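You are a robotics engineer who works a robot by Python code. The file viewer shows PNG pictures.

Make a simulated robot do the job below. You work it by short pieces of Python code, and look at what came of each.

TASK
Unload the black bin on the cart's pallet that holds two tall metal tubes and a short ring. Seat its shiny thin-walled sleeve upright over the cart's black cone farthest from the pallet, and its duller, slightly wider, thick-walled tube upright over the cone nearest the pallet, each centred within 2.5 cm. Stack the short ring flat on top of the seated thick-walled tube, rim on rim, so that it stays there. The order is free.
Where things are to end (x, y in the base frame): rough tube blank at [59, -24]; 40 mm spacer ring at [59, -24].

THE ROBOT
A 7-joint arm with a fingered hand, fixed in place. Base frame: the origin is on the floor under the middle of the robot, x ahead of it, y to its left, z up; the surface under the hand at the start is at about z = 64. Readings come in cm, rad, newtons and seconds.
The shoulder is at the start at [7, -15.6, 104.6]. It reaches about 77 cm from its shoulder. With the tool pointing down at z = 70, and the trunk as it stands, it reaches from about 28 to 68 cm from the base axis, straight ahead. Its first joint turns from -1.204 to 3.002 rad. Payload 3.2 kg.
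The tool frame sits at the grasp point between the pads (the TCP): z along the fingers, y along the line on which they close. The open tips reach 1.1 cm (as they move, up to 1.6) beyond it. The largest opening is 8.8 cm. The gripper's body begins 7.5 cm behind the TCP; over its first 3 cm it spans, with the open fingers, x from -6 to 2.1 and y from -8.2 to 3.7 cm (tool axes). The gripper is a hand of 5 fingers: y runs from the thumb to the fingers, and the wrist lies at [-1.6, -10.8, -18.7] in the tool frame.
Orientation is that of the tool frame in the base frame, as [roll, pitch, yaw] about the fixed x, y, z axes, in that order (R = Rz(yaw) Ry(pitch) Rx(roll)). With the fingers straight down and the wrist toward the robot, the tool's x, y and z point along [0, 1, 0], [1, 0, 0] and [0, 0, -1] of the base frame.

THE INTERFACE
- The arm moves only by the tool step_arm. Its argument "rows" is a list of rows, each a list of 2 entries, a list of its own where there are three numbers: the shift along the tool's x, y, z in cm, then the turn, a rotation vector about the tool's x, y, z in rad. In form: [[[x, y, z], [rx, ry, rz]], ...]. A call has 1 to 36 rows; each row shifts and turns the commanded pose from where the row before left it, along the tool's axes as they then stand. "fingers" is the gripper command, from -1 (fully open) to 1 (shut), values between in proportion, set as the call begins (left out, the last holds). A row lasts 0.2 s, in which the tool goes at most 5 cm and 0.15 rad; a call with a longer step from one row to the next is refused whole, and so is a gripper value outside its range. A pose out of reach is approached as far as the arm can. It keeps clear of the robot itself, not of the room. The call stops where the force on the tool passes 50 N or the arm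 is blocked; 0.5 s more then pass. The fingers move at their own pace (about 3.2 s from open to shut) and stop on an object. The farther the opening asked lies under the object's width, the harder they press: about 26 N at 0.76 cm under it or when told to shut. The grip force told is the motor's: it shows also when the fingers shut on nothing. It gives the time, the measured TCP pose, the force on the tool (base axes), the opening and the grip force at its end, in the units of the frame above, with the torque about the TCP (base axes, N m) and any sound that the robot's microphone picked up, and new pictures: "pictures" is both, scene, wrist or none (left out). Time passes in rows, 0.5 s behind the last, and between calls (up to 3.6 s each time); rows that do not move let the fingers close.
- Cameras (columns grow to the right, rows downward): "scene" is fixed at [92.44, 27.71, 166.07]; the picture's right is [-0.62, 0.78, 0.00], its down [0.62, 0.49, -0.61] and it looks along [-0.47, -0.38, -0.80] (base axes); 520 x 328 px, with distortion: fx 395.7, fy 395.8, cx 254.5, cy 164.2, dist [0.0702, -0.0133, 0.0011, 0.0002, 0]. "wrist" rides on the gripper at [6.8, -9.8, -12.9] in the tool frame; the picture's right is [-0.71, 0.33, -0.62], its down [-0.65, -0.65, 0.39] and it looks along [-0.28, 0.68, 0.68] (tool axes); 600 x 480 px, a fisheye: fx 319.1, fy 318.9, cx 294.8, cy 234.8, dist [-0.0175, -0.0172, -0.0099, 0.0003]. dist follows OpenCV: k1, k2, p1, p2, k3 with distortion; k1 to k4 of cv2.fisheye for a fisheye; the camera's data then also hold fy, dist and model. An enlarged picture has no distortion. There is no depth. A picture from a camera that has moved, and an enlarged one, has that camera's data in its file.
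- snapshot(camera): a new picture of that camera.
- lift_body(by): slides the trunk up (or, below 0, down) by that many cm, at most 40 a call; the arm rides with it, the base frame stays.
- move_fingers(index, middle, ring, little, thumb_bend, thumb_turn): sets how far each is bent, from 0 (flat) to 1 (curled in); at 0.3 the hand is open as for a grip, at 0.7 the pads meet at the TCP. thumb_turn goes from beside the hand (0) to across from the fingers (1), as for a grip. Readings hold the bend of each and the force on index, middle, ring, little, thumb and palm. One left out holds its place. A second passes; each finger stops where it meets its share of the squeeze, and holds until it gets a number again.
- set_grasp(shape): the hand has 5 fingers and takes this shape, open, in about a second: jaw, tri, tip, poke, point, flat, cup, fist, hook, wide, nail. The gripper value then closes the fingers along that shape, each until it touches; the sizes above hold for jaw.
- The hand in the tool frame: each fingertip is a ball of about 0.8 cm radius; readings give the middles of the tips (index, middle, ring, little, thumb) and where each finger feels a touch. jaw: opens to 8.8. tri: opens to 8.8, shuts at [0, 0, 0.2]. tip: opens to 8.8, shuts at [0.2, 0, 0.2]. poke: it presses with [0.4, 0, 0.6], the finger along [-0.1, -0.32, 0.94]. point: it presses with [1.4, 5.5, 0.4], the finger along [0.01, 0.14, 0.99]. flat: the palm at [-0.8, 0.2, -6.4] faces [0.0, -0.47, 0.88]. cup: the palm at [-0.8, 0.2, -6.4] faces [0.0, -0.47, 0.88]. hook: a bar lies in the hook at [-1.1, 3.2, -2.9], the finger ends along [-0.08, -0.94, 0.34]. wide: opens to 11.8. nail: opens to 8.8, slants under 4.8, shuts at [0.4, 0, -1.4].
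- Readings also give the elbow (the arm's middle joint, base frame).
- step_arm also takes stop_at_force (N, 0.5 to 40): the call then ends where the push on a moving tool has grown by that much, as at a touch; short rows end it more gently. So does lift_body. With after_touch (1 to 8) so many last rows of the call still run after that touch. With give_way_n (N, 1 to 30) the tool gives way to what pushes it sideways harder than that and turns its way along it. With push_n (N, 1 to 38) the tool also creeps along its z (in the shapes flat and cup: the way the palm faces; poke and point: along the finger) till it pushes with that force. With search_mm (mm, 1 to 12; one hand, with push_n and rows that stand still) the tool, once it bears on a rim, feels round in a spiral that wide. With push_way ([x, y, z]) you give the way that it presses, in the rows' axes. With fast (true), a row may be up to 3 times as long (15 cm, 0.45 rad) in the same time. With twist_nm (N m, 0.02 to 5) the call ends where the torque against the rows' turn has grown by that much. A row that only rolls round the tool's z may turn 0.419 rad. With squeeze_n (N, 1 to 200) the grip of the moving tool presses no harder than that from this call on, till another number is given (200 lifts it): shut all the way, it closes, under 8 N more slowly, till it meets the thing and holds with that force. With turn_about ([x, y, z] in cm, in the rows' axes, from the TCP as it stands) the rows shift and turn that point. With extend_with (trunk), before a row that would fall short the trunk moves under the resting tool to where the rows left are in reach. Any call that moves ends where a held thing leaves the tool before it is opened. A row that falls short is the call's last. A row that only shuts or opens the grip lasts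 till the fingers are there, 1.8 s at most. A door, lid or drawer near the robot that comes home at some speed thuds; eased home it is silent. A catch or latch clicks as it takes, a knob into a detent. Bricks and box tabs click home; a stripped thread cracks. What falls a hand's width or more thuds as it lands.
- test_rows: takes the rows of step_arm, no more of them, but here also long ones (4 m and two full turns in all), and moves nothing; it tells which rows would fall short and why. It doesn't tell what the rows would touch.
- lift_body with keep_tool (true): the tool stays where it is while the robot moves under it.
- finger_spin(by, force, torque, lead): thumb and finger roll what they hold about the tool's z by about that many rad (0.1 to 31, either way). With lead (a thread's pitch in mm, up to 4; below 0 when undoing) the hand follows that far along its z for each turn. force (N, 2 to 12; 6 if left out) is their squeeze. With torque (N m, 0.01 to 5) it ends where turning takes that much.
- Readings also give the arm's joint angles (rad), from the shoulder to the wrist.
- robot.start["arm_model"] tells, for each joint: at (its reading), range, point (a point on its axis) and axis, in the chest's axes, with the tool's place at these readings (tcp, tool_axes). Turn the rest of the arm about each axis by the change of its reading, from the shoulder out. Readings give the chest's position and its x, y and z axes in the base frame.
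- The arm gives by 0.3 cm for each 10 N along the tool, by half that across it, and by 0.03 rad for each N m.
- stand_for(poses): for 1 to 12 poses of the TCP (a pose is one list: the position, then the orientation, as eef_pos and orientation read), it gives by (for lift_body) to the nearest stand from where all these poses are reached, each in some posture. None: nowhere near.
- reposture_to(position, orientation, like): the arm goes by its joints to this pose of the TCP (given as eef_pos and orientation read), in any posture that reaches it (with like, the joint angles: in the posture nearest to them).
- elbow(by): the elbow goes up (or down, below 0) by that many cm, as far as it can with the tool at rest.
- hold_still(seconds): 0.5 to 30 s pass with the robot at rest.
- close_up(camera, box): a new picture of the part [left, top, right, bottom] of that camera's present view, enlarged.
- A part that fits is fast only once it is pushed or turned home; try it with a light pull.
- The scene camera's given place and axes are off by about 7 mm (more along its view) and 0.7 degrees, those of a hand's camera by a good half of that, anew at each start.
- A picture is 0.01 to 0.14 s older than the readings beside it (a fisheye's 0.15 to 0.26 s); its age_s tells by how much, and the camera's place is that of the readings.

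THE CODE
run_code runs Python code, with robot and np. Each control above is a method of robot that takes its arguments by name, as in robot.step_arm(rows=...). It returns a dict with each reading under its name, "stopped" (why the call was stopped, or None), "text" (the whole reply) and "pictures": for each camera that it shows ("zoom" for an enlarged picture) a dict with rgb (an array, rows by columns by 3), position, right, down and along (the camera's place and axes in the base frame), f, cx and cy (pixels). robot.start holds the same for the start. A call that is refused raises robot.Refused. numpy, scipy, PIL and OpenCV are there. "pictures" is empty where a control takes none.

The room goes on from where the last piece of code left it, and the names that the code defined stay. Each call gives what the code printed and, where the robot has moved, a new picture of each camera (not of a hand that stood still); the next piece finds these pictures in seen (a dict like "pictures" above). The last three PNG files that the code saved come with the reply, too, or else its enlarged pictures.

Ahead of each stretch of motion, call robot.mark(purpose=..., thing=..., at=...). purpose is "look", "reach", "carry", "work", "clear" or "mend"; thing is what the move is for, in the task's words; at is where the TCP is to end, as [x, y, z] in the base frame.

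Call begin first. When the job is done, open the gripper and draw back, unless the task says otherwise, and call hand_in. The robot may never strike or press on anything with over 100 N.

Request:
begin()

```text
The code runs in /workdir/runs/start0.
clock: 0.0
eef_pos: [42.94, -33.46, 102.96]
orientation: [-3.141, -0.002, 1.572]
wrist_force: [0.0, -0.1, 0.2]
moment: [0.01, 0.01, 0.01]
gripper_width: 8.79
finger_force: 0.0
shape: jaw
bend: [0.3, 0.3, 0.3, 0.3, 0.3, 0.98]
finger forces: [0.0, 0.0, 0.1, 0.0, 0.0, 0.1]
fingertips: [[0.87, 5.03, -0.12], [-1.01, 5.19, 0.24], [-2.71, 5.11, -0.12], [-4.59, 4.7, -1.97], [-0.01, -5.27, 0.25]]
joint angles: [2.56, 1.667, 1.199, 1.941, -1.611, -1.555, 0.281]
elbow: [7.92, -40.31, 104.08]
trunk travel left (down, up): [-67.1, 16.9]
chest position: [-0.06, -0.13, 104.57]
chest axes: [[1.0, 0.0004, -0.0002], [-0.0004, 1.0, 0.0019], [0.0002, -0.0019, 1.0]]
at 0 s; pictures: scene, wrist
```

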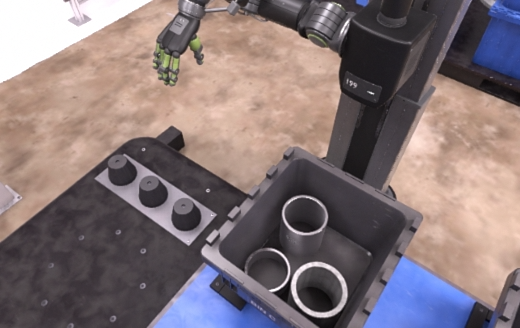

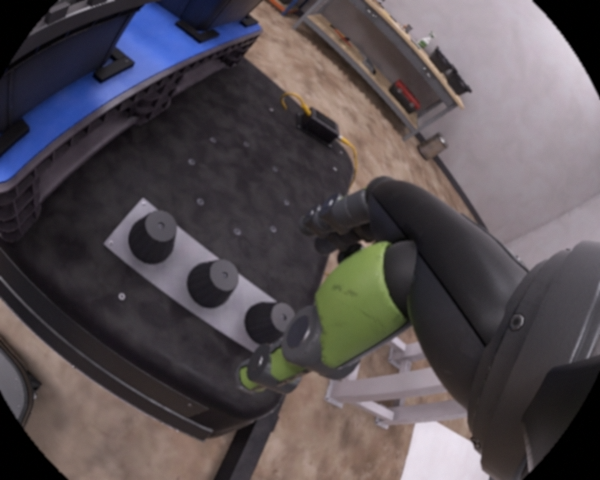

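```python
import numpy as np, cv2
from PIL import Image
print({k:(v if k not in('pictures',) else None) for k,v in robot.start.items()})
for k,p in robot.start['pictures'].items():
    print(k,{a:b for a,b in p.items() if a!='rgb'})
z1=robot.close_up(camera='scene',box=[190,140,430,328])
print(z1['text'])
p=z1['pictures']['zoom'];print({a:b for a,b in p.items() if a!='rgb'},p['rgb'].shape)
z2=robot.close_up(camera='scene',box=[85,135,235,255])
```

```text
{'stopped': None, 'text': 'clock: 0.0\neef_pos: [42.94, -33.46, 102.96]\norientation: [-3.141, -0.002, 1.572]\nwrist_force: [0.0, -0.1, 0.2]\nmoment: [0.01, 0.01, 0.01]\ngripper_width: 8.79\nfinger_force: 0.0\nshape: jaw\nbend: [0.3, 0.3, 0.3, 0.3, 0.3, 0.98]\nfinger forces: [0.0, 0.0, 0.1, 0.0, 0.0, 0.1]\nfingertips: [[0.87, 5.03, -0.12], [-1.01, 5.19, 0.24], [-2.71, 5.11, -0.12], [-4.59, 4.7, -1.97], [-0.01, -5.27, 0.25]]\njoint angles: [2.56, 1.667, 1.199, 1.941, -1.611, -1.555, 0.281]\nelbow: [7.92, -40.31, 104.08]\ntrunk travel left (down, up): [-67.1, 16.9]\nchest position: [-0.06, -0.13, 104.57]\nchest axes: [[1.0, 0.0004, -0.0002], [-0.0004, 1.0, 0.0019], [0.0002, -0.0019, 1.0]]', 'clock': 0.0, 'eef_pos': [42.94, -33.46, 102.96], 'orientation': [-3.141, -0.002, 1.572], 'wrist_force': [0.0, -0.1, 0.2], 'moment': [0.01, 0.01, 0.01], 'gripper_width': 8.79, 'finger_force': 0.0, 'shape': 'jaw', 'bend': [0.3, 0.3, 0.3, 0.3, 0.3, 0.98], 'finger forces': [0.0, 0.0, 0.1, 0.0, 0.0, 0.1], 'fingertips': [[0.87, 5.03, -0.12], [-1.01, 5.19, 0.24], [-2.71, 5.11, -0.12], [-4.59, 4.7, -1.97], [-0.01, -5.27, 0.25]], 'joint angles': [2.56, 1.667, 1.199, 1.941, -1.611, -1.555, 0.281], 'elbow': [7.92, -40.31, 104.08], 'trunk travel left (down, up)': [-67.1, 16.9], 'chest position': [-0.06, -0.13, 104.57], 'chest axes': [[1.0, 0.0004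, -0.0002], [-0.0004, 1.0, 0.0019], [0.0002, -0.0019, 1.0]], 'pictures': None, 'arm_model': {'at': [2.56075, 1.66609, 1.19834, 1.9415, -1.61164, -1.55491, 0.28082], 'range': [[-1.15192, 2.96706], [-0.40143, 2.56563], [-2.56563, 2.56563], [0.03491, 2.51327], [-2.86234, 2.86234], [-2.00713, 2.00713], [-3.00197, 3.00197]], 'point': [[6.98, -8.81, 0.04], [6.98, -15.38, 0.06], [6.59, -22.8, -0.52], [7.97, -40.36, -0.26], [16.18, -40.36, 5.59], [32.15, -34.62, 17.21], [35.46, -34.63, 12.82]], 'axis': [[0.0, -1.0, 0.0019], [0.8361, -0.001, -0.5486], [-0.0522, -0.9956, -0.0777], [-0.5801, -0.0331, 0.8139], [0.7766, 0.2791, 0.5648], [0.2219, -0.9602, 0.1694], [0.602, -0.0017, -0.7985]], 'slides': [False, False, False, False, False, False, False], 'tcp': [42.93, -33.04, -1.47], 'tool_axes': [[-0.0006, 1.0, -0.0026], [1.0, 0.0006, 0.0002], [0.0002, -0.0026, -1.0]]}}
scene {'position': array([ 92.44,  27.71, 166.07]), 'right': array([-0.6216,  0.7833,  0.    ]), 'down': array([ 0.6229,  0.4943, -0.6064]), 'along': array([-0.475 , -0.377 , -0.7952]), 'f': 395.7, 'cx': 254.5, 'cy': 164.2, 'fy': 395.8, 'dist': array([ 0.0702, -0.0133,  0.0011,  0.0002,  0.    ]), 'model': 'radial', 'age_s': 0.047}
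wrist {'position': array([ 33.33, -26.74, 115.74]), 'right': array([ 0.3327, -0.7073,  0.6237]), 'down': array([-0.6526, -0.6502, -0.3892]), 'along': array([ 0.6807, -0.2775, -0.6779]), 'f': 319.1, 'cx': 294.8, 'cy': 234.8, 'fy': 318.9, 'dist': array([-0.0175, -0.0172, -0.0099,  0.0003]), 'model': 'fisheye', 'age_s': 0.216}
1.76 times; it has an f, cx and cy of its own
{'position': array([ 92.44,  27.71, 166.07]), 'right': array([-0.6216,  0.7833,  0.    ]), 'down': array([ 0.6229,  0.4943, -0.6064]), 'along': array([-0.475 , -0.377 , -0.7952]), 'f': 697.7, 'cx': 164.0, 'cy': 42.5, 'age_s': 0.047} (327, 520, 3)
at 0 s; pictures: 002_zoom.png, 003_zoom.png
```

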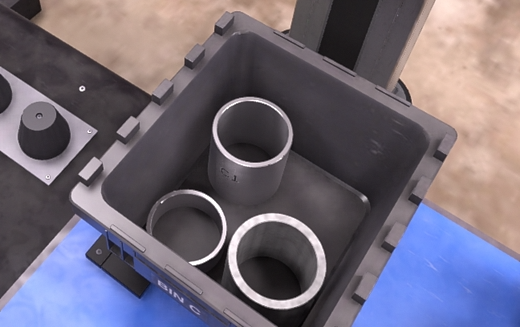

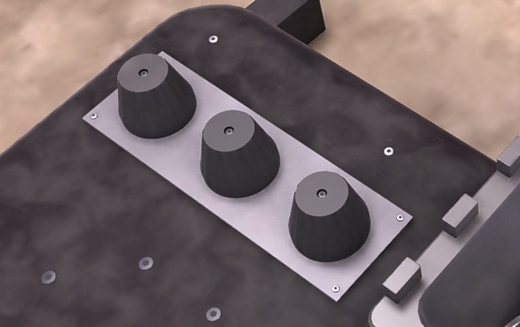

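```python
Z={}
def zoom(name,cam,box,save=True,scale=2):
    r=robot.close_up(camera=cam,box=box)
    p=r['pictures']['zoom'];Z[name]=p
    print(name,r['text'],p['f'],p['cx'],p['cy'],p['rgb'].shape)
    if save:
        im=Image.fromarray(p['rgb']);im=im.resize((im.width*scale,im.height*scale),Image.BICUBIC);im.save(name+'.png')
    return p
zoom('sl','scene',[260,188,350,262])
zoom('tu','scene',[275,255,365,328])
zoom('ri','scene',[225,240,315,300])
```

```text
sl 4.44 times; it has an f, cx and cy of its own 1758.1 36.6 -105.1 (327, 520, 3)
tu 4.56 times; it has an f, cx and cy of its own 1803.4 -35.6 -409.5 (327, 520, 3)
ri 5.54 times; it has an f, cx and cy of its own 2190.5 174.7 -417.4 (327, 520, 3)
at 0 s; pictures: sl.png, tu.png, ri.png
```

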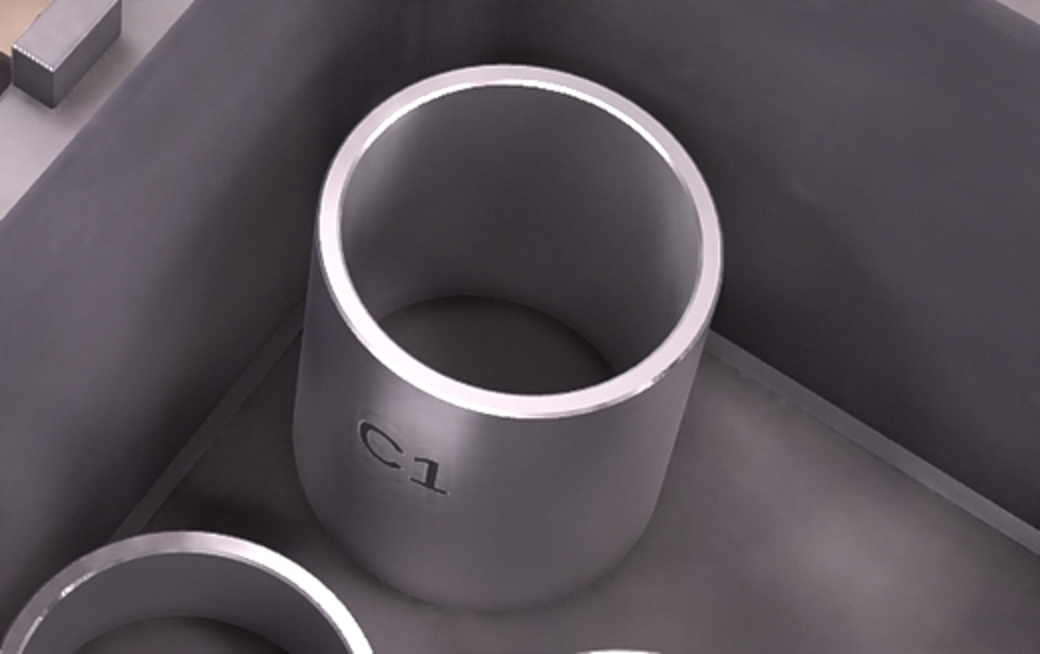

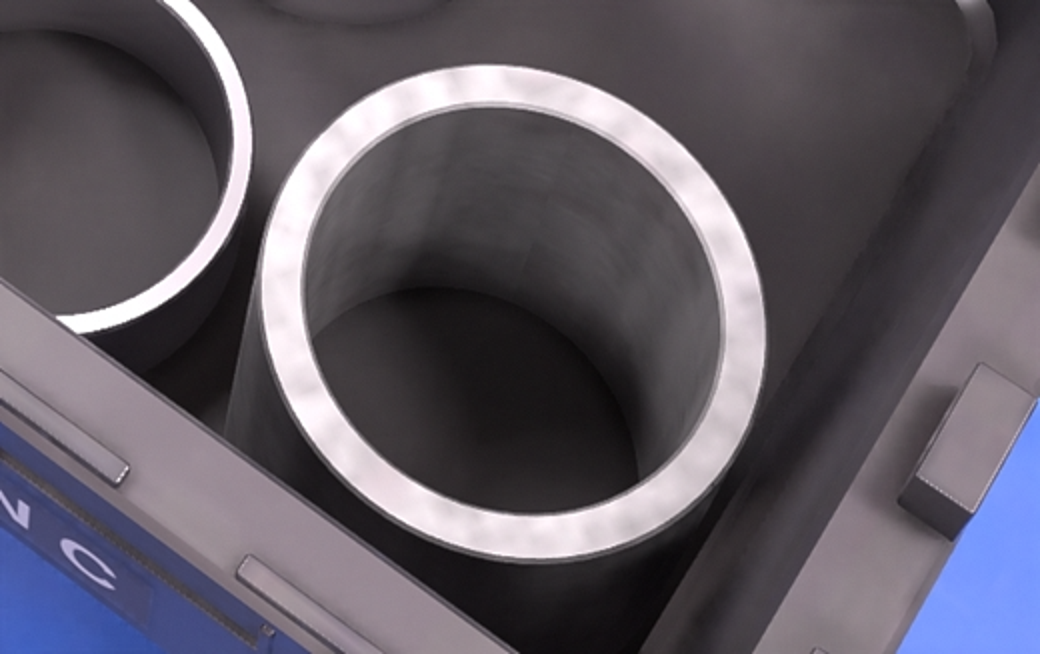

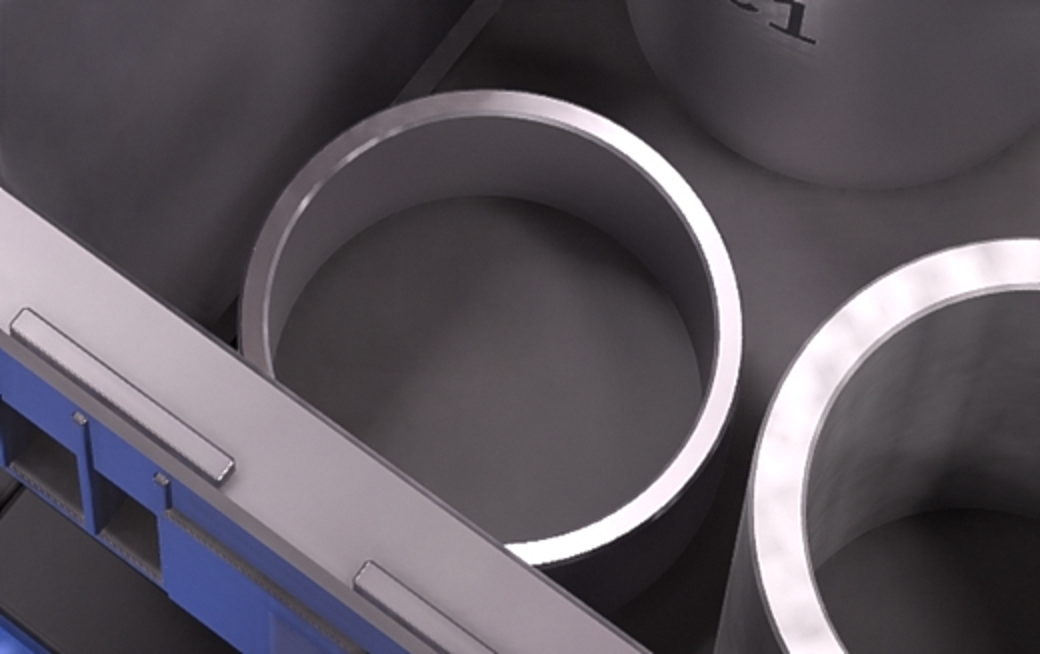

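```python
zoom('wc','wrist',[90,180,310,370])
zoom('sc','scene',[85,135,235,255])
zoom('wb','wrist',[0,0,280,240])
for k in ['wc','wb']: print({a:b for a,b in Z[k].items() if a!='rgb'})
```

```text
wc 2.13 times; it has an f, cx and cy of its own 678.9 565.2 183.0 (600, 600, 3)
sc 2.74 times; it has an f, cx and cy of its own 1083.5 515.8 79.7 (327, 520, 3)
wb 0.87 times; it has an f, cx and cy of its own 276.5 592.8 592.8 (600, 600, 3)
{'position': array([ 33.33, -26.74, 115.74]), 'right': array([ 0.3327, -0.7073,  0.6237]), 'down': array([-0.6526, -0.6502, -0.3892]), 'along': array([ 0.6807, -0.2775, -0.6779]), 'f': 678.9, 'cx': 565.2, 'cy': 183.0, 'age_s': 0.216}
{'position': array([ 33.33, -26.74, 115.74]), 'right': array([ 0.3327, -0.7073,  0.6237]), 'down': array([-0.6526, -0.6502, -0.3892]), 'along': array([ 0.6807, -0.2775, -0.6779]), 'f': 276.5, 'cx': 592.8, 'cy': 592.8, 'age_s': 0.216}
at 0 s; pictures: wc.png, sc.png, wb.png
```

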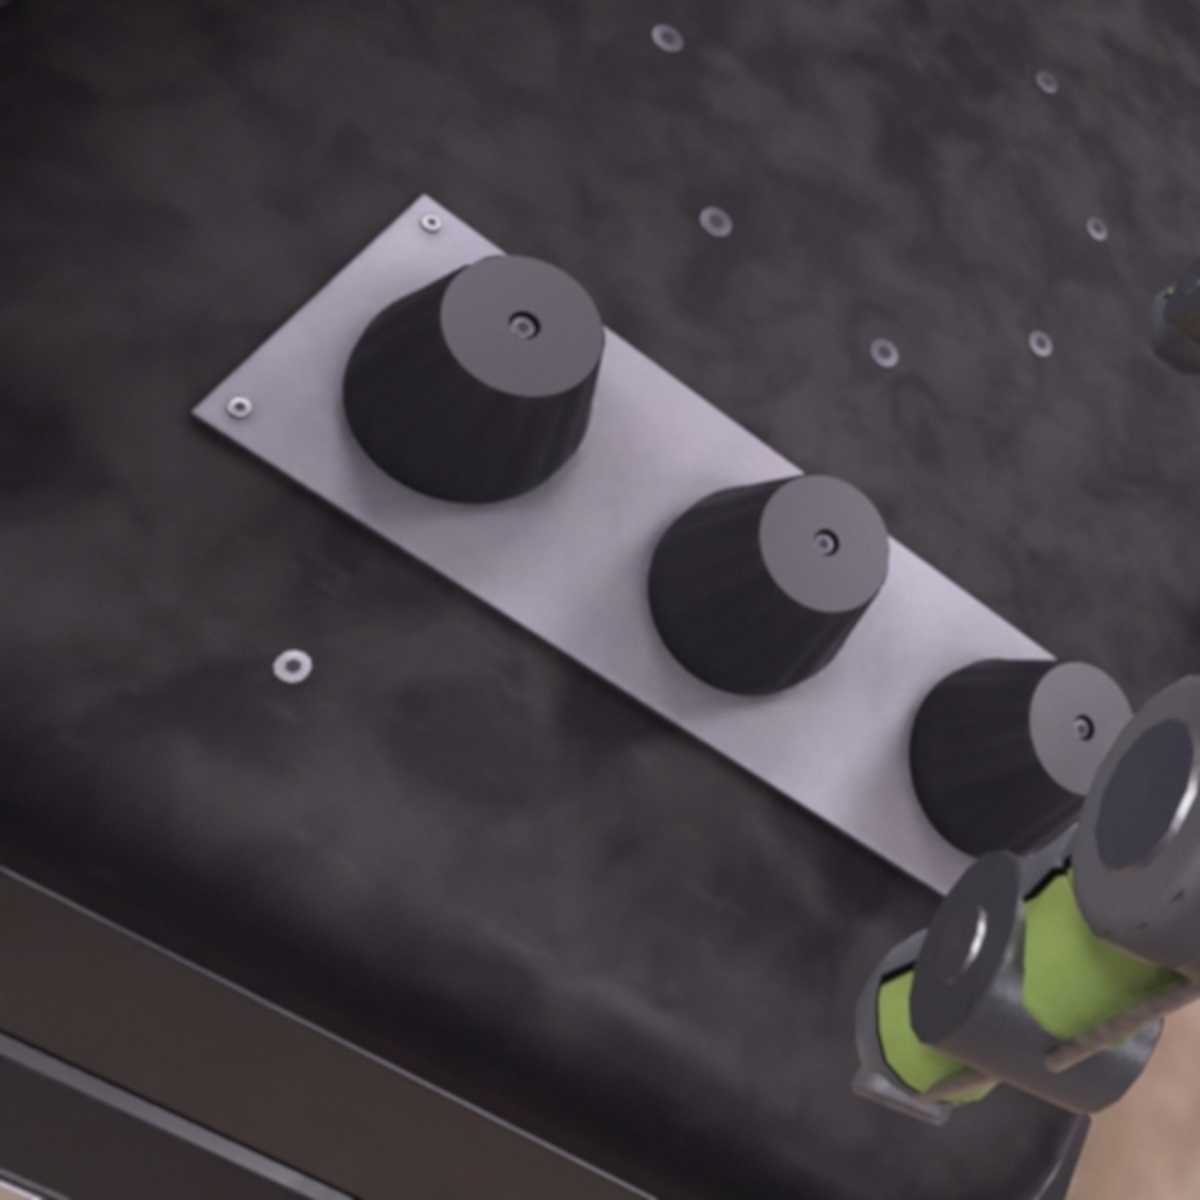

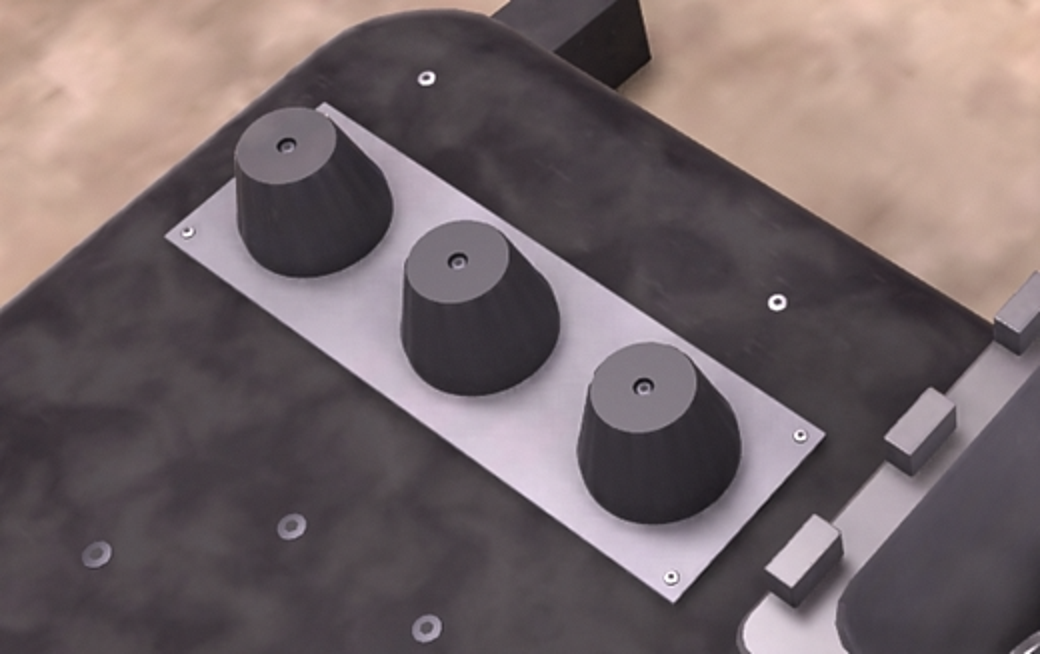

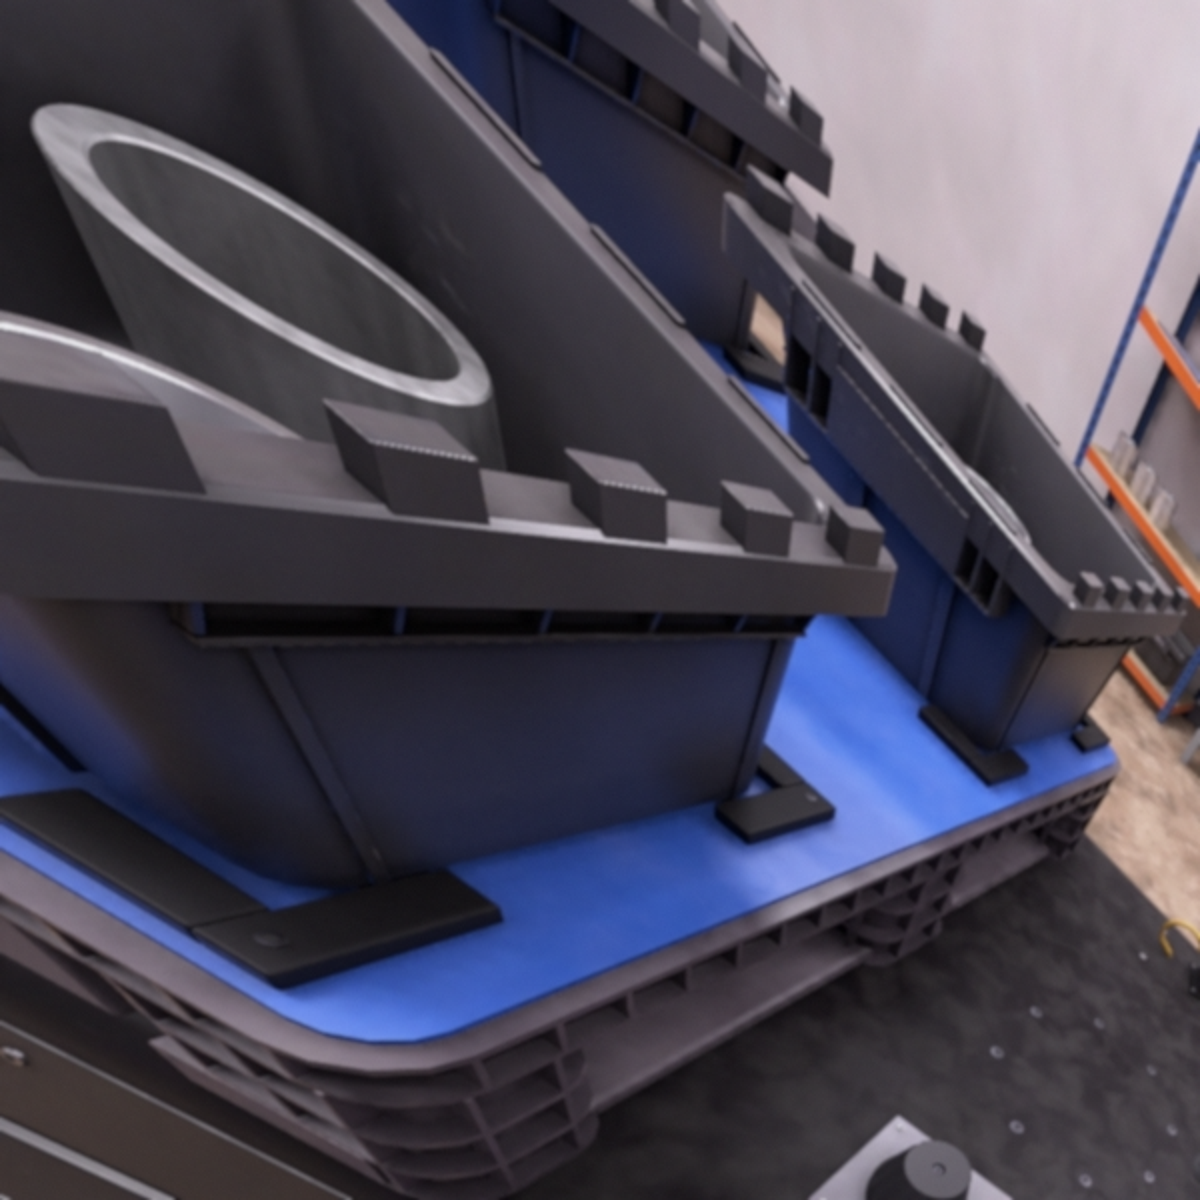

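```python
def ray(p,u,v,s=2):
    u=(u+0.5)/s-0.5; v=(v+0.5)/s-0.5
    d=p['along']+p['right']*(u-p['cx'])/p['f']+p['down']*(v-p['cy'])/p['f']
    return np.array(p['position'],float),d/np.linalg.norm(d)
def tri(*rs):
    A=np.zeros((3,3));b=np.zeros(3)
    for o,d in rs:
        M=np.eye(3)-np.outer(d,d);A+=M;b+=M@o
    x=np.linalg.solve(A,b)
    return x,[np.linalg.norm(np.cross(x-o,d)) for o,d in rs]
def atz(r,z):
    o,d=r;return o+d*(z-o[2])/d[2]
def proj(p,X,s=2):
    X=np.atleast_2d(X)-p['position']
    z=X@p['along'];u=p['f']*(X@p['right'])/z+p['cx'];v=p['f']*(X@p['down'])/z+p['cy']
    return np.stack([(u+.5)*s-.5,(v+.5)*s-.5],1)
np.set_printoptions(precision=2,suppress=True)
pairs={'c_near':((523,326),(643.5,386.5)),'c_mid':((825,543),(458,262)),'c_far':((1082,728),(287,145.5)),
's1':((431,222),(671,577)),'s2':((239,407),(800,435.5)),'w':((292,666),(777,302)),'h1':((716,221),(427,628)),'h2':((884,352),(291,526)),'h3':((1040,343),(97,554)),
'k1':((424,194),(674,602)),'k2':((191,411),(825,434))}
for k,(a,b) in pairs.items():
    print(k,*tri(ray(Z['wc'],*a),ray(Z['sc'],*b)))
zoom('sb','scene',[190,140,430,328],scale=3)
```

```text
c_near [ 59.41 -23.93  70.96] [np.float64(0.04596052264853564), np.float64(0.04596052264855366)]
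c_mid [ 60.06 -37.09  71.08] [np.float64(0.07289153183397844), np.float64(0.07289153183397466)]
c_far [ 60.65 -50.17  71.3 ] [np.float64(0.05842748171826624), np.float64(0.05842748171827121)]
s1 [ 64.38 -18.33  64.3 ] [np.float64(0.023384083050975613), np.float64(0.02338408305099653)]
s2 [ 54.04 -18.83  64.21] [np.float64(0.06862790993854473), np.float64(0.06862790993853267)]
w [ 48.25 -25.93  63.73] [np.float64(0.11008133646346385), np.float64(0.1100813364634702)]
h1 [ 74.03 -26.22  63.9 ] [np.float64(0.005501332220304369), np.float64(0.005501332220311087)]
h2 [ 74.56 -36.09  64.01] [np.float64(0.024046156798282762), np.float64(0.024046156798273544)]
h3 [ 81.9  -42.65  64.08] [np.float64(0.04682824282314306), np.float64(0.046828242823164494)]
k1 [ 65.26 -17.32  64.14] [np.float64(0.044344155621410336), np.float64(0.04434415562141373)]
k2 [ 53.06 -17.9   64.03] [np.float64(0.05912755154024167), np.float64(0.059127551540253745)]
sb 1.76 times; it has an f, cx and cy of its own 697.7 164.0 42.5 (327, 520, 3)
at 0 s; pictures: sb.png
```

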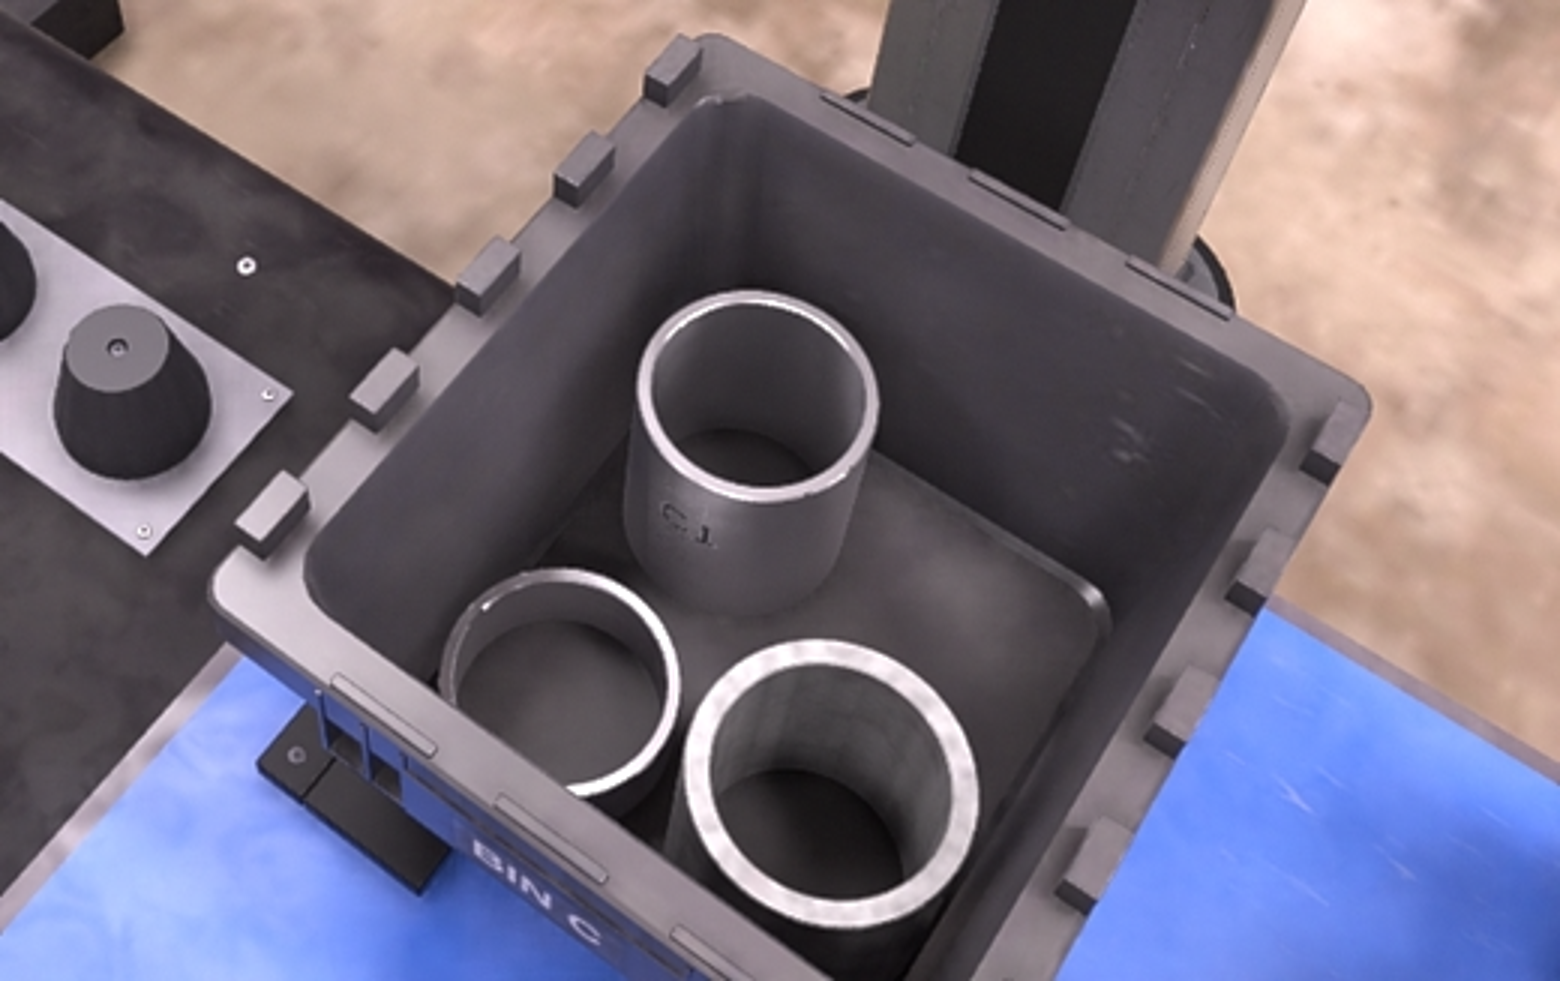

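```python
from scipy.optimize import least_squares
def circ_res(c,r,p,pts,s=2):
    th=np.linspace(0,2*np.pi,1441)
    X=np.stack([c[0]+r*np.cos(th),c[1]+r*np.sin(th),np.full_like(th,c[2])],1)
    U=proj(p,X,s);C=proj(p,np.array(c),s)[0]
    out=[]
    for q in pts:
        d=np.linalg.norm(U-q,axis=1);i=min(d.argmin(),1439)
        t=U[i+1]-U[i];t/=np.linalg.norm(t);n=np.array([t[1],-t[0]])
        out.append((q-U[i])@n)
    return np.array(out)
tu_out=np.array([(500,65),(400,80),(310,148),(262,270),(275,375),(340,480),(440,545),(540,562),(650,535),(735,455),(766,340),(745,230),(690,150),(600,85)],float)
tu_in=np.array([(495,105),(400,126),(330,195),(305,285),(330,390),(400,472),(535,515),(640,485),(705,410),(722,330),(695,225),(620,142)],float)
w_out=np.array([(31,125),(65,103),(150,126),(260,184),(380,262),(460,332),(493,385),(465,405),(380,390),(280,338),(180,277),(80,200)],float)
w_in=np.array([(90,152),(120,139),(200,172),(300,230),(400,300),(461,365),(435,380),(350,355),(250,300),(150,230)],float)
def f(x):
    return np.concatenate([circ_res(x[:3],x[3],Z['tu'],tu_out)/3,circ_res(x[:3],x[4],Z['tu'],tu_in)/3,circ_res(x[:3],x[3],Z['wb'],w_out)/3,circ_res(x[:3],x[4],Z['wb'],w_in)/3])
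r=least_squares(f,[65,20,92,5.5,4.5]);print(r.x,r.fun*3)
# blocks
for a,b in [((829,504),(270,535)),((882,527),(236,522)),((721,481),(385,413)),((792,515),(350,397)),((566,449),(490,296)),((666,490),(457,281)),((324,399),(580,193)),((476,459),(555,177))]:
    print(tri(ray(Z['wb'],*a),ray(Z['sb'],*b,s=3)))
print('screw',tri(ray(Z['wb'],812,797),ray(Z['sb'],295,754,s=3)))
```

```text
[63.09 20.29 90.48  5.4   4.42] [ 1.17 -0.01  2.21  2.3   0.73 -1.2  -0.98  0.82  1.    1.27  2.42 -0.53
 -0.54 -2.5  -0.54 -2.06 -0.27  0.01 -0.58 -2.15 -1.15 -1.54 -0.9  -0.25
 -1.2  -2.77  0.79 -2.43 -3.68 -0.67 -1.66 -1.93 -1.37  1.51 -4.84 -0.94
 -1.66 -3.57  4.14 -1.14  4.91  8.11  5.47 -1.05  4.09  3.11  4.44  2.87]
(array([70.68,  1.24, 98.37]), [np.float64(0.6878293516272557), np.float64(0.6878293516272534)])
(array([71.63, -0.24, 99.05]), [np.float64(0.09509174968401973), np.float64(0.09509174968401445)])
(array([64.31,  1.15, 98.27]), [np.float64(0.6710889933496992), np.float64(0.6710889933496995)])
(array([65.3 , -0.5 , 98.93]), [np.float64(0.03043432052665483), np.float64(0.030434320526677442)])
(array([57.79,  0.92, 98.21]), [np.float64(0.6849545619115508), np.float64(0.6849545619115668)])
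(array([59.  , -0.64, 99.  ]), [np.float64(0.044405023192958554), np.float64(0.04440502319295472)])
(array([51.41,  0.66, 98.06]), [np.float64(0.8791878880966296), np.float64(0.8791878880966287)])
(array([52.7 , -0.76, 98.86]), [np.float64(0.05476299696459933), np.float64(0.054762996964586)])
screw (array([72.27,  1.21, 80.62]), [np.float64(0.0630217634372307), np.float64(0.0630217634372241)])
at 0 s; pictures: none, as the robot has not moved
```

```python
T=r.x.copy()
tu_bot=np.array([(318,330),(360,301),(430,287),(500,298),(570,335),(620,395),(638,460)],float)
rr=least_squares(lambda z:circ_res([T[0],T[1],z[0]],T[4]-0.05,Z['tu'],tu_bot),[80]);print('floor',rr.x,rr.fun)
zf=rr.x[0]
sl_out=np.array([(510,64),(420,82),(350,140),(319,225),(340,310),(410,385),(530,418),(630,395),(700,330),(723,250),(700,165),(620,90)],float)
sl_in=np.array([(510,85),(430,100),(365,150),(340,225),(365,305),(430,368),(530,395),(620,375),(683,315),(702,250),(680,172),(610,108)],float)
sl_botin=np.array([(380,320),(420,301),(470,295),(530,306),(580,335),(612,370)],float)
sl_botout=np.array([(320,530),(380,583),(440,605),(500,610),(570,590),(625,545)],float)
def f(x):
    c=x[:3];b=[x[0],x[1],zf]
    return np.concatenate([circ_res(c,x[3],Z['sl'],sl_out),circ_res(c,x[4],Z['sl'],sl_in),circ_res(b,x[4],Z['sl'],sl_botin),circ_res(b,x[3],Z['sl'],sl_botout)])
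r2=least_squares(f,[50,10,90,5,4.4]);print('sleeve',r2.x,r2.fun)
ri_out=np.array([(490,89),(380,112),(290,182),(243,290),(600,108),(690,180),(742,320),(720,435),(650,520),(540,567)],float)
ri_in=np.array([(490,116),(390,137),(310,200),(270,320),(590,133),(670,195),(716,320),(695,425),(630,503),(520,543)],float)
ri_bot=np.array([(285,320),(330,250),(400,208),(480,195),(570,215),(650,275),(695,360)],float)
def f(x):
    c=x[:3];b=[x[0],x[1],zf]
    return np.concatenate([circ_res(c,x[3],Z['ri'],ri_out),circ_res(c,x[4],Z['ri'],ri_in),circ_res(b,x[4],Z['ri'],ri_bot)])
r3=least_squares(f,[62,8,84,5,4.4]);print('ring',r3.x,r3.fun)
for z in [97.7]:
  for n,q in dict(in_a=(305,570),in_b=(700,102),in_c=(760,97),in_d=(1270,385),in_e=(1288,440),in_f=(925,975),in_g=(325,615),in_h=(825,975),out_a=(210,590),out_b=(710,33),out_c=(1370,395)).items():
    print(n,atz(ray(Z['sb'],*q,s=3),z))
for n,q in dict(a=(875,455),b=(1085,592),c=(1105,630),d=(1010,810),e=(625,450),f=(545,555)).items():
    print('floor',n,atz(ray(Z['sb'],*q,s=3),zf))
# cones
for nm,top,bot in [('near',[(590,390),(643,343),(697,385),(640,432),(605,358),(680,415)],[(578,455),(600,502),(655,524),(715,502),(741,450)])]:
    c=least_squares(lambda x:circ_res([x[0],x[1],71.0],x[2],Z['sc'],np.array(top,float)),[59.4,-24,2.5]);print(c.x)
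    c=least_squares(lambda x:circ_res([x[0],x[1],64.15],x[2],Z['sc'],np.array(bot,float)),[59.4,-24,4.5]);print(c.x)
```

```text
floor [79.75] [-2.59 -1.78  2.35  3.05 -0.49 -2.9   0.12]
sleeve [51.37  9.11 90.74  4.97  4.41] [ 0.08  1.34  4.28  1.82 -0.37 -3.73 -1.52  0.18  1.58 -0.35 -3.25 -3.45
  2.53  2.08  0.53  0.09  1.64  0.06  0.32  0.13  0.23 -2.27 -3.32 -1.67
  0.03 -1.27 -0.8  -0.76  0.59  1.95 -6.27 -3.64 -0.23  1.2   4.47  6.5 ]
ring [63.91  8.64 83.71  4.97  4.42] [ 0.78  0.75  0.65  0.83 -4.95 -2.24  2.03  1.03  0.44  0.16  3.16  2.45
  1.21  2.93 -2.88 -3.    0.53 -0.47 -2.49 -1.58 -1.57 -4.89 -2.6   0.19
  2.47  3.86  2.99]
in_a [71.13  2.3  97.7 ]
in_b [45.18  1.16 97.7 ]
in_c [43.41  2.96 97.7 ]
in_d [42.95 25.69 97.7 ]
in_e [44.69 27.25 97.7 ]
in_f [69.35 26.7  97.7 ]
in_g [71.97  3.98 97.7 ]
in_h [71.3  24.24 97.7 ]
out_a [73.77  0.19 97.7 ]
out_b [41.86 -0.65 97.7 ]
out_c [41.02 28.82 97.7 ]
floor a [44.78 12.48 79.75]
floor b [44.81 23.44 79.75]
floor c [45.86 25.   79.75]
floor d [55.42 25.75 79.75]
floor e [51.77  3.25 79.75]
floor f [58.29  3.58 79.75]
[ 59.4  -23.88   2.7 ]
[ 59.31 -24.01   4.35]
at 0 s; pictures: none, as the robot has not moved
```

```python
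S=r2.x.copy();Rg=r3.x.copy()
zoom('h1','scene',[140,0,260,95],scale=3)
zoom('h2','wrist',[200,130,480,420],scale=2)
zoom('b2','scene',[330,200,440,328],scale=3)
```

```text
h1 3.49 times; it has an f, cx and cy of its own 1381.5 448.9 567.2 (327, 520, 3)
h2 1.59 times; it has an f, cx and cy of its own 505.8 189.1 199.4 (600, 600, 3)
b2 2.60 times; it has an f, cx and cy of its own 1027.6 -73.8 -91.5 (327, 520, 3)
at 0 s; pictures: h1.png, h2.png, b2.png
```

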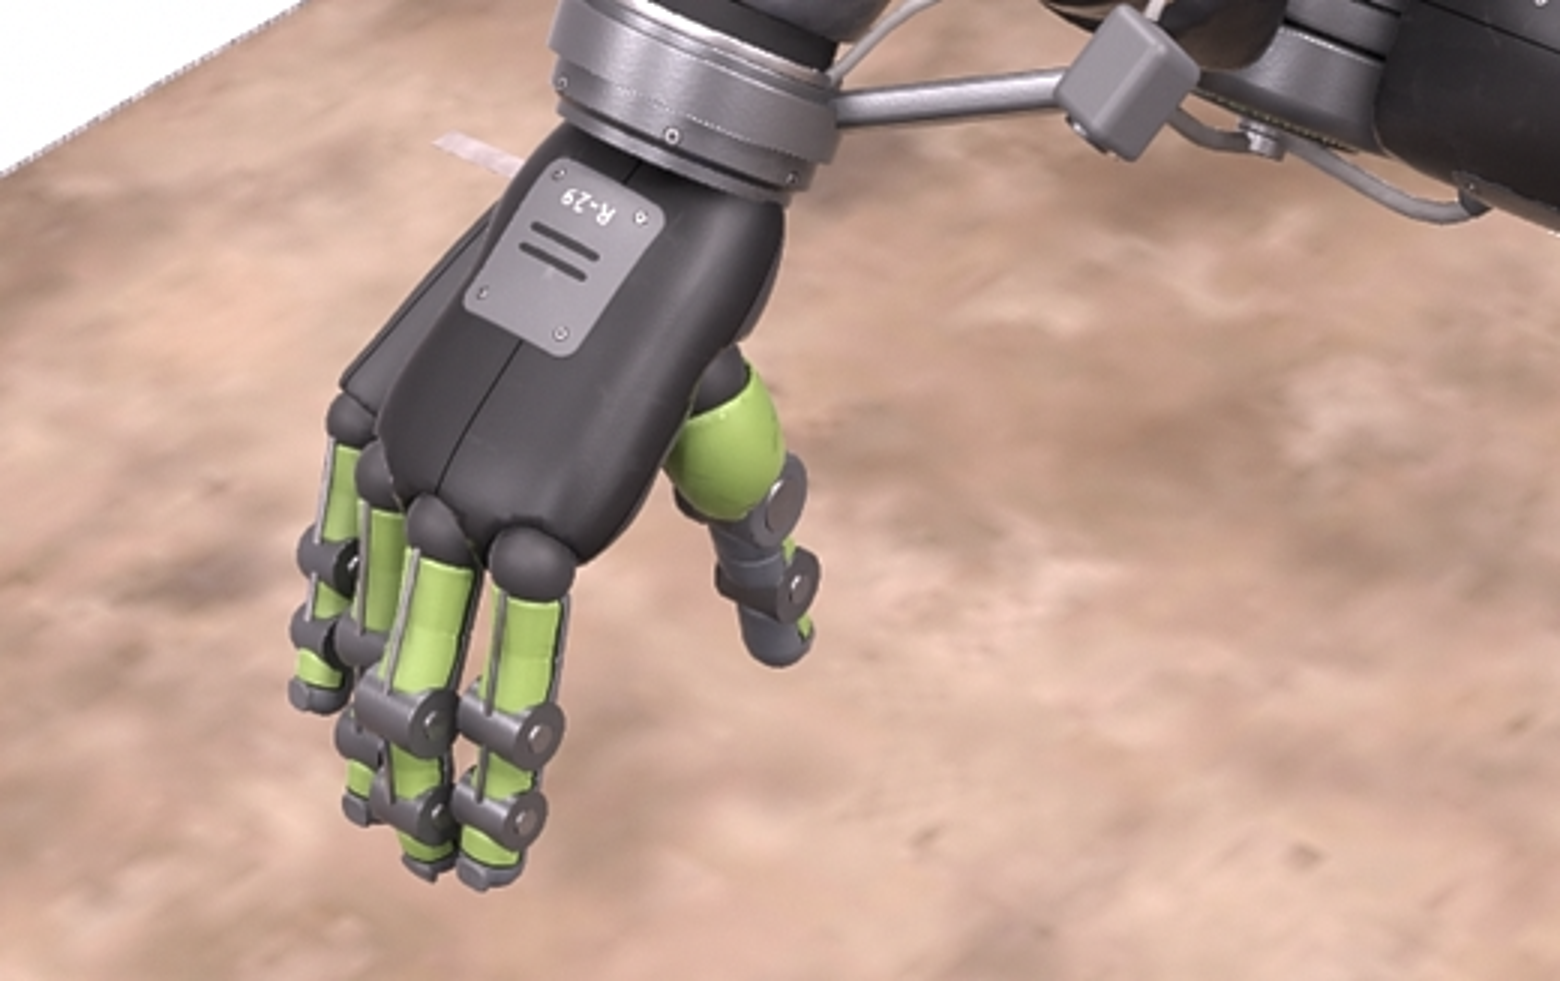

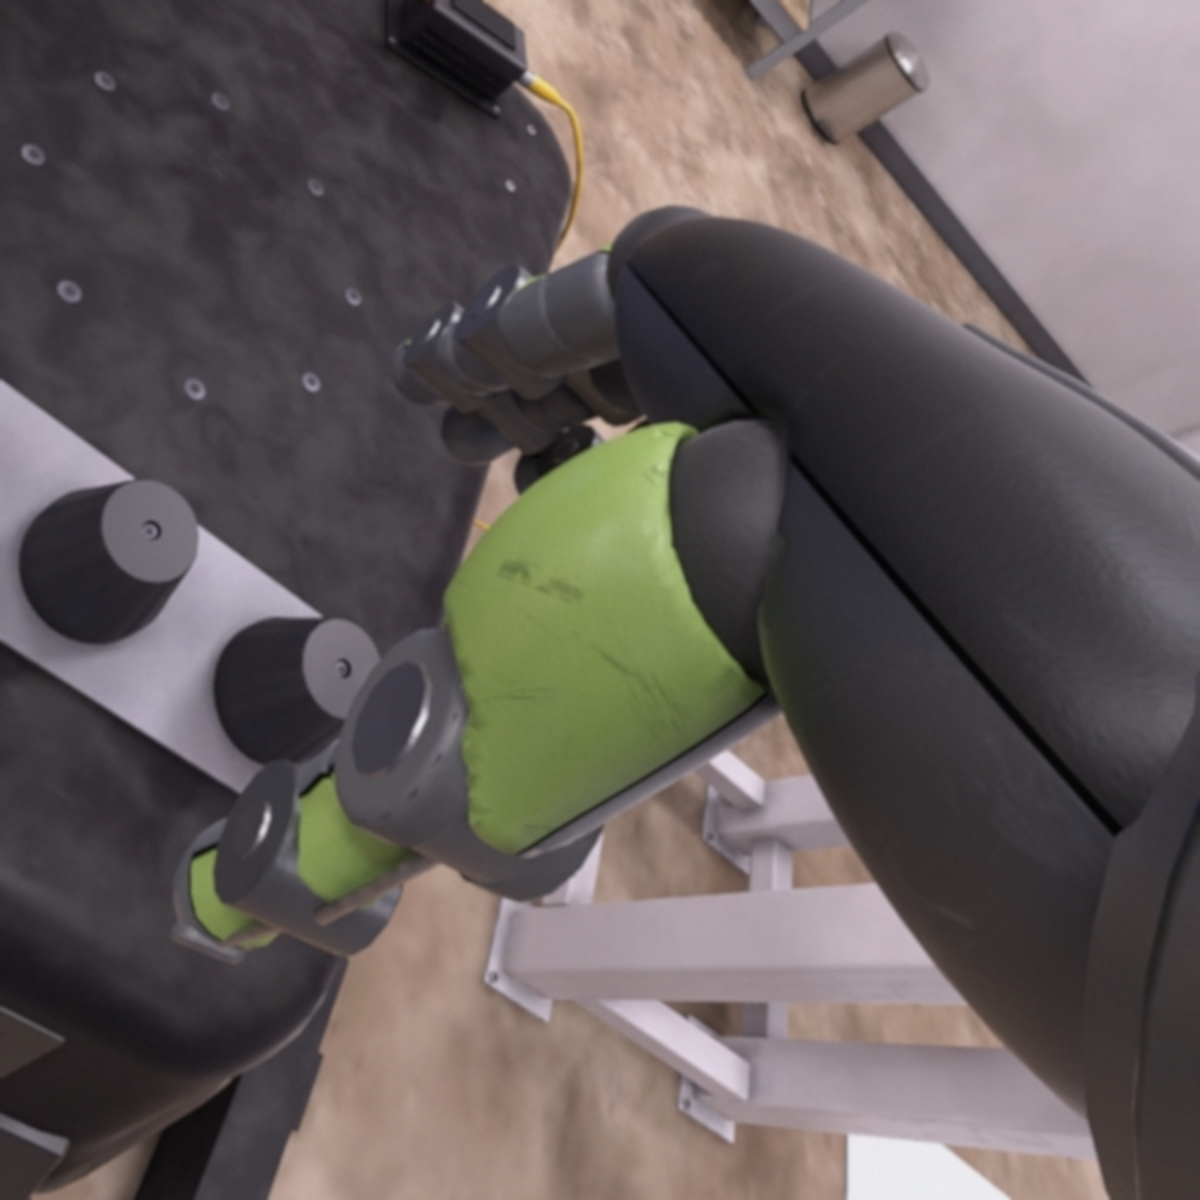

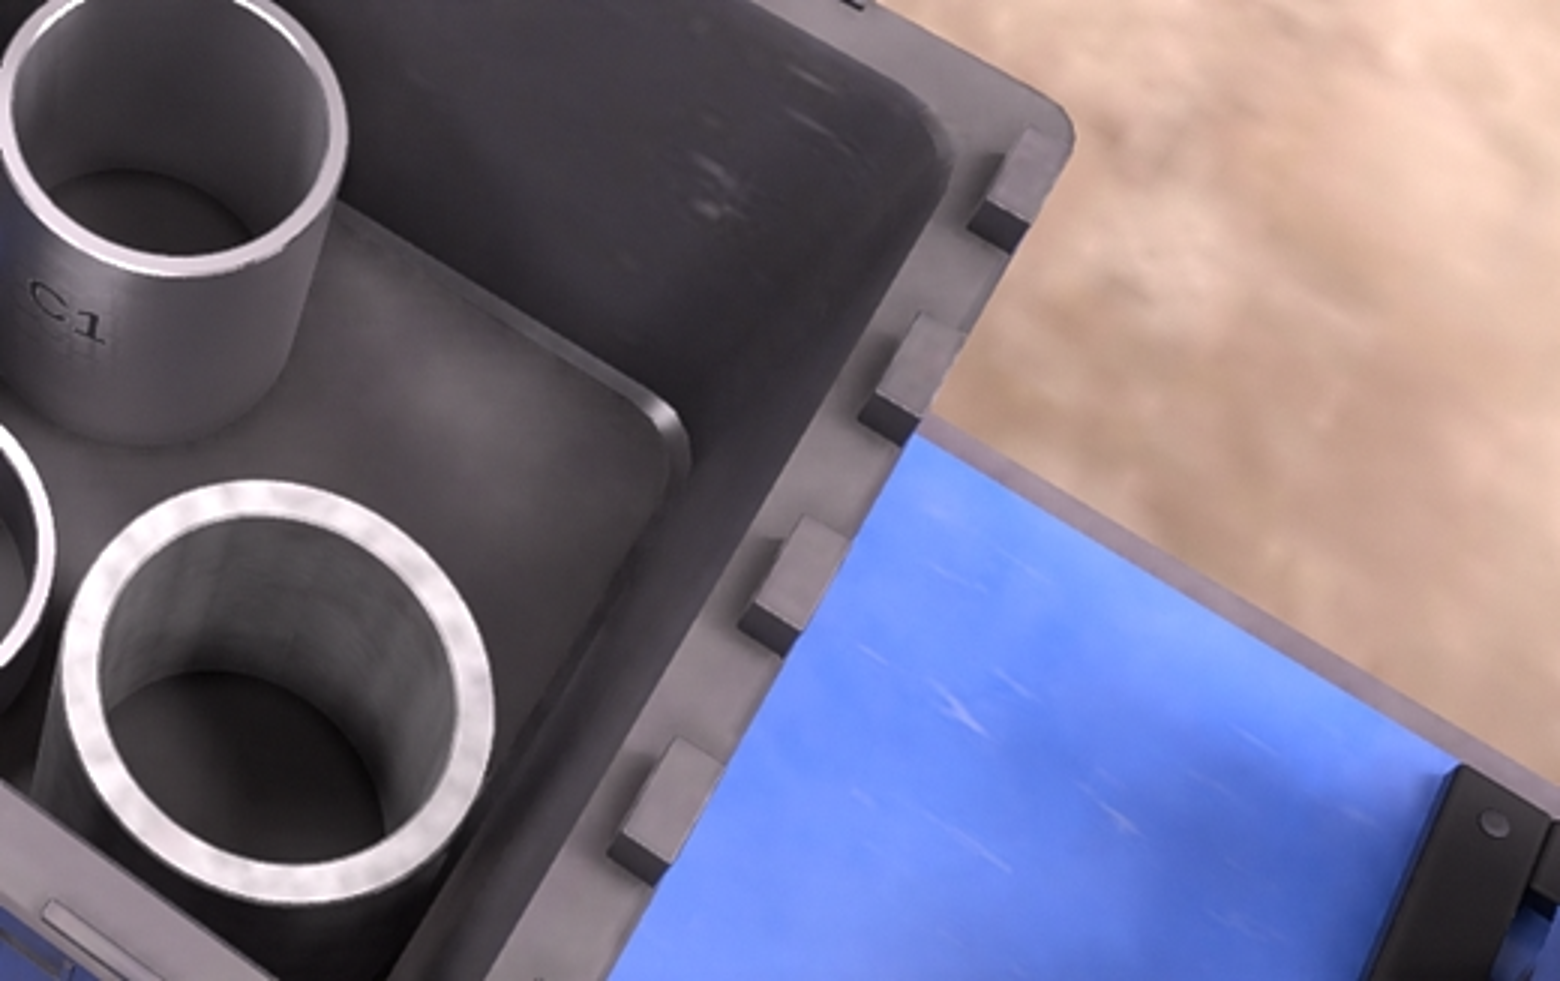

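```python
from scipy.spatial.transform import Rotation as Rot
for q in [(950,175),(800,400),(650,680),(490,975),(760,5),(900,85)]: print('rim',atz(ray(Z['b2'],*q,s=3),97.7))
for q in [(660,480),(500,750),(350,225),(630,400)]: print('fl',atz(ray(Z['b2'],*q,s=3),zf))
for q in [(0,281),(250,460),(510,650)]: print('rimx',atz(ray(Z['tu'],*q),97.7))
for q in [(0,187),(330,420),(650,650)]: print('rimx',atz(ray(Z['ri'],*q),97.7))
for q in [(358,0),(560,220),(700,375),(800,487)]: print('rimx wrist',atz(ray(Z['wb'],*q),97.7))
AM=robot.start['arm_model']
def fk(q,chest=np.array([-0.06,-0.13,104.57])):
    R=np.eye(3);t=np.zeros(3);P=[]
    for i in range(7):
        p=np.array(AM['point'][i]);a=np.array(AM['axis'][i]);a=a/np.linalg.norm(a)
        P.append(R@p+t+chest)
        Ri=Rot.from_rotvec(a*(q[i]-AM['at'][i])).as_matrix()
        t=t+R@(p-Ri@p);R=R@Ri
    return R@np.array(AM['tcp'])+t+chest,R@np.array(AM['tool_axes']).T,np.array(P)
print(fk(robot.start['joint angles']))
def Rtool(a,tilt=0,roll=0):
    a=np.radians(a)
    y=np.array([np.cos(a),np.sin(a),0]);z=np.array([0,0,-1.]);x=np.cross(y,z)
    return np.stack([x,y,z],1)@Rot.from_rotvec([np.radians(tilt),0,0]).as_matrix()@Rot.from_rotvec([0,np.radians(roll),0]).as_matrix()
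def pose(p,R): return [float(v) for v in p]+[float(v) for v in Rot.from_matrix(R).as_euler('xyz')]
for nm,p,As in [('tube',[63.1,20.3,88.5],[-10,10,20,30,45,60]),('sleeve',[51.4,9.1,88.5],[-45,-20,0,20,45]),('ring',[63.9,8.6,82],[-40,-20,0,20]),('near',[59.4,-23.9,73],[-40,0,30]),('far',[60.6,-50.2,73],[-60,-30,0])]:
    for a in As:
        print(nm,a,robot.stand_for(poses=[pose(p,Rtool(a))])['text'])
```

```text
rim [44.43 27.11 97.7 ]
rim [52.3  26.99 97.7 ]
rim [60.59 27.5  97.7 ]
rim [68.4  27.95 97.7 ]
rim [42.86 21.01 97.7 ]
rim [42.81 24.96 97.7 ]
fl [46.67 24.74 79.75]
fl [56.63 25.12 79.75]
fl [45.16 13.01 79.75]
fl [44.95 22.78 79.75]
rimx [71.7  12.99 97.7 ]
rimx [71.49 18.77 97.7 ]
rimx [71.35 24.45 97.7 ]
rimx [71.99  4.03 97.7 ]
rimx [71.7  10.84 97.7 ]
rimx [71.5  17.06 97.7 ]
rimx wrist [70.06 23.78 97.7 ]
rimx wrist [70.33 15.77 97.7 ]
rimx wrist [70.37  8.99 97.7 ]
rimx wrist [70.3   3.41 97.7 ]
(array([ 42.86, -33.19, 103.08]), array([[ 0.,  1., -0.],
       [ 1., -0., -0.],
       [-0., -0., -1.]]), array([[  6.92,  -8.94, 104.61],
       [  6.92, -15.51, 104.63],
       [  6.53, -22.93, 104.04],
       [  7.9 , -40.49, 104.29],
       [ 16.11, -40.5 , 110.14],
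       [ 32.08, -34.79, 121.76],
       [ 35.39, -34.8 , 117.37]]))
tube -10 by: None
tube 10 by: None
tube 20 by: None
tube 30 by: None
tube 45 by: None
tube 60 by: None
sleeve -45 by: 0.0
sleeve -20 by: 0.0
sleeve 0 by: 0.0
sleeve 20 by: 0.0
sleeve 45 by: 0.0
ring -40 by: None
ring -20 by: None
ring 0 by: 0.0
ring 20 by: 0.0
near -40 by: -10.0
near 0 by: 0.0
near 30 by: -10.0
far -60 by: None
far -30 by: None
far 0 by: None
at 0 s; pictures: scene, wrist
```

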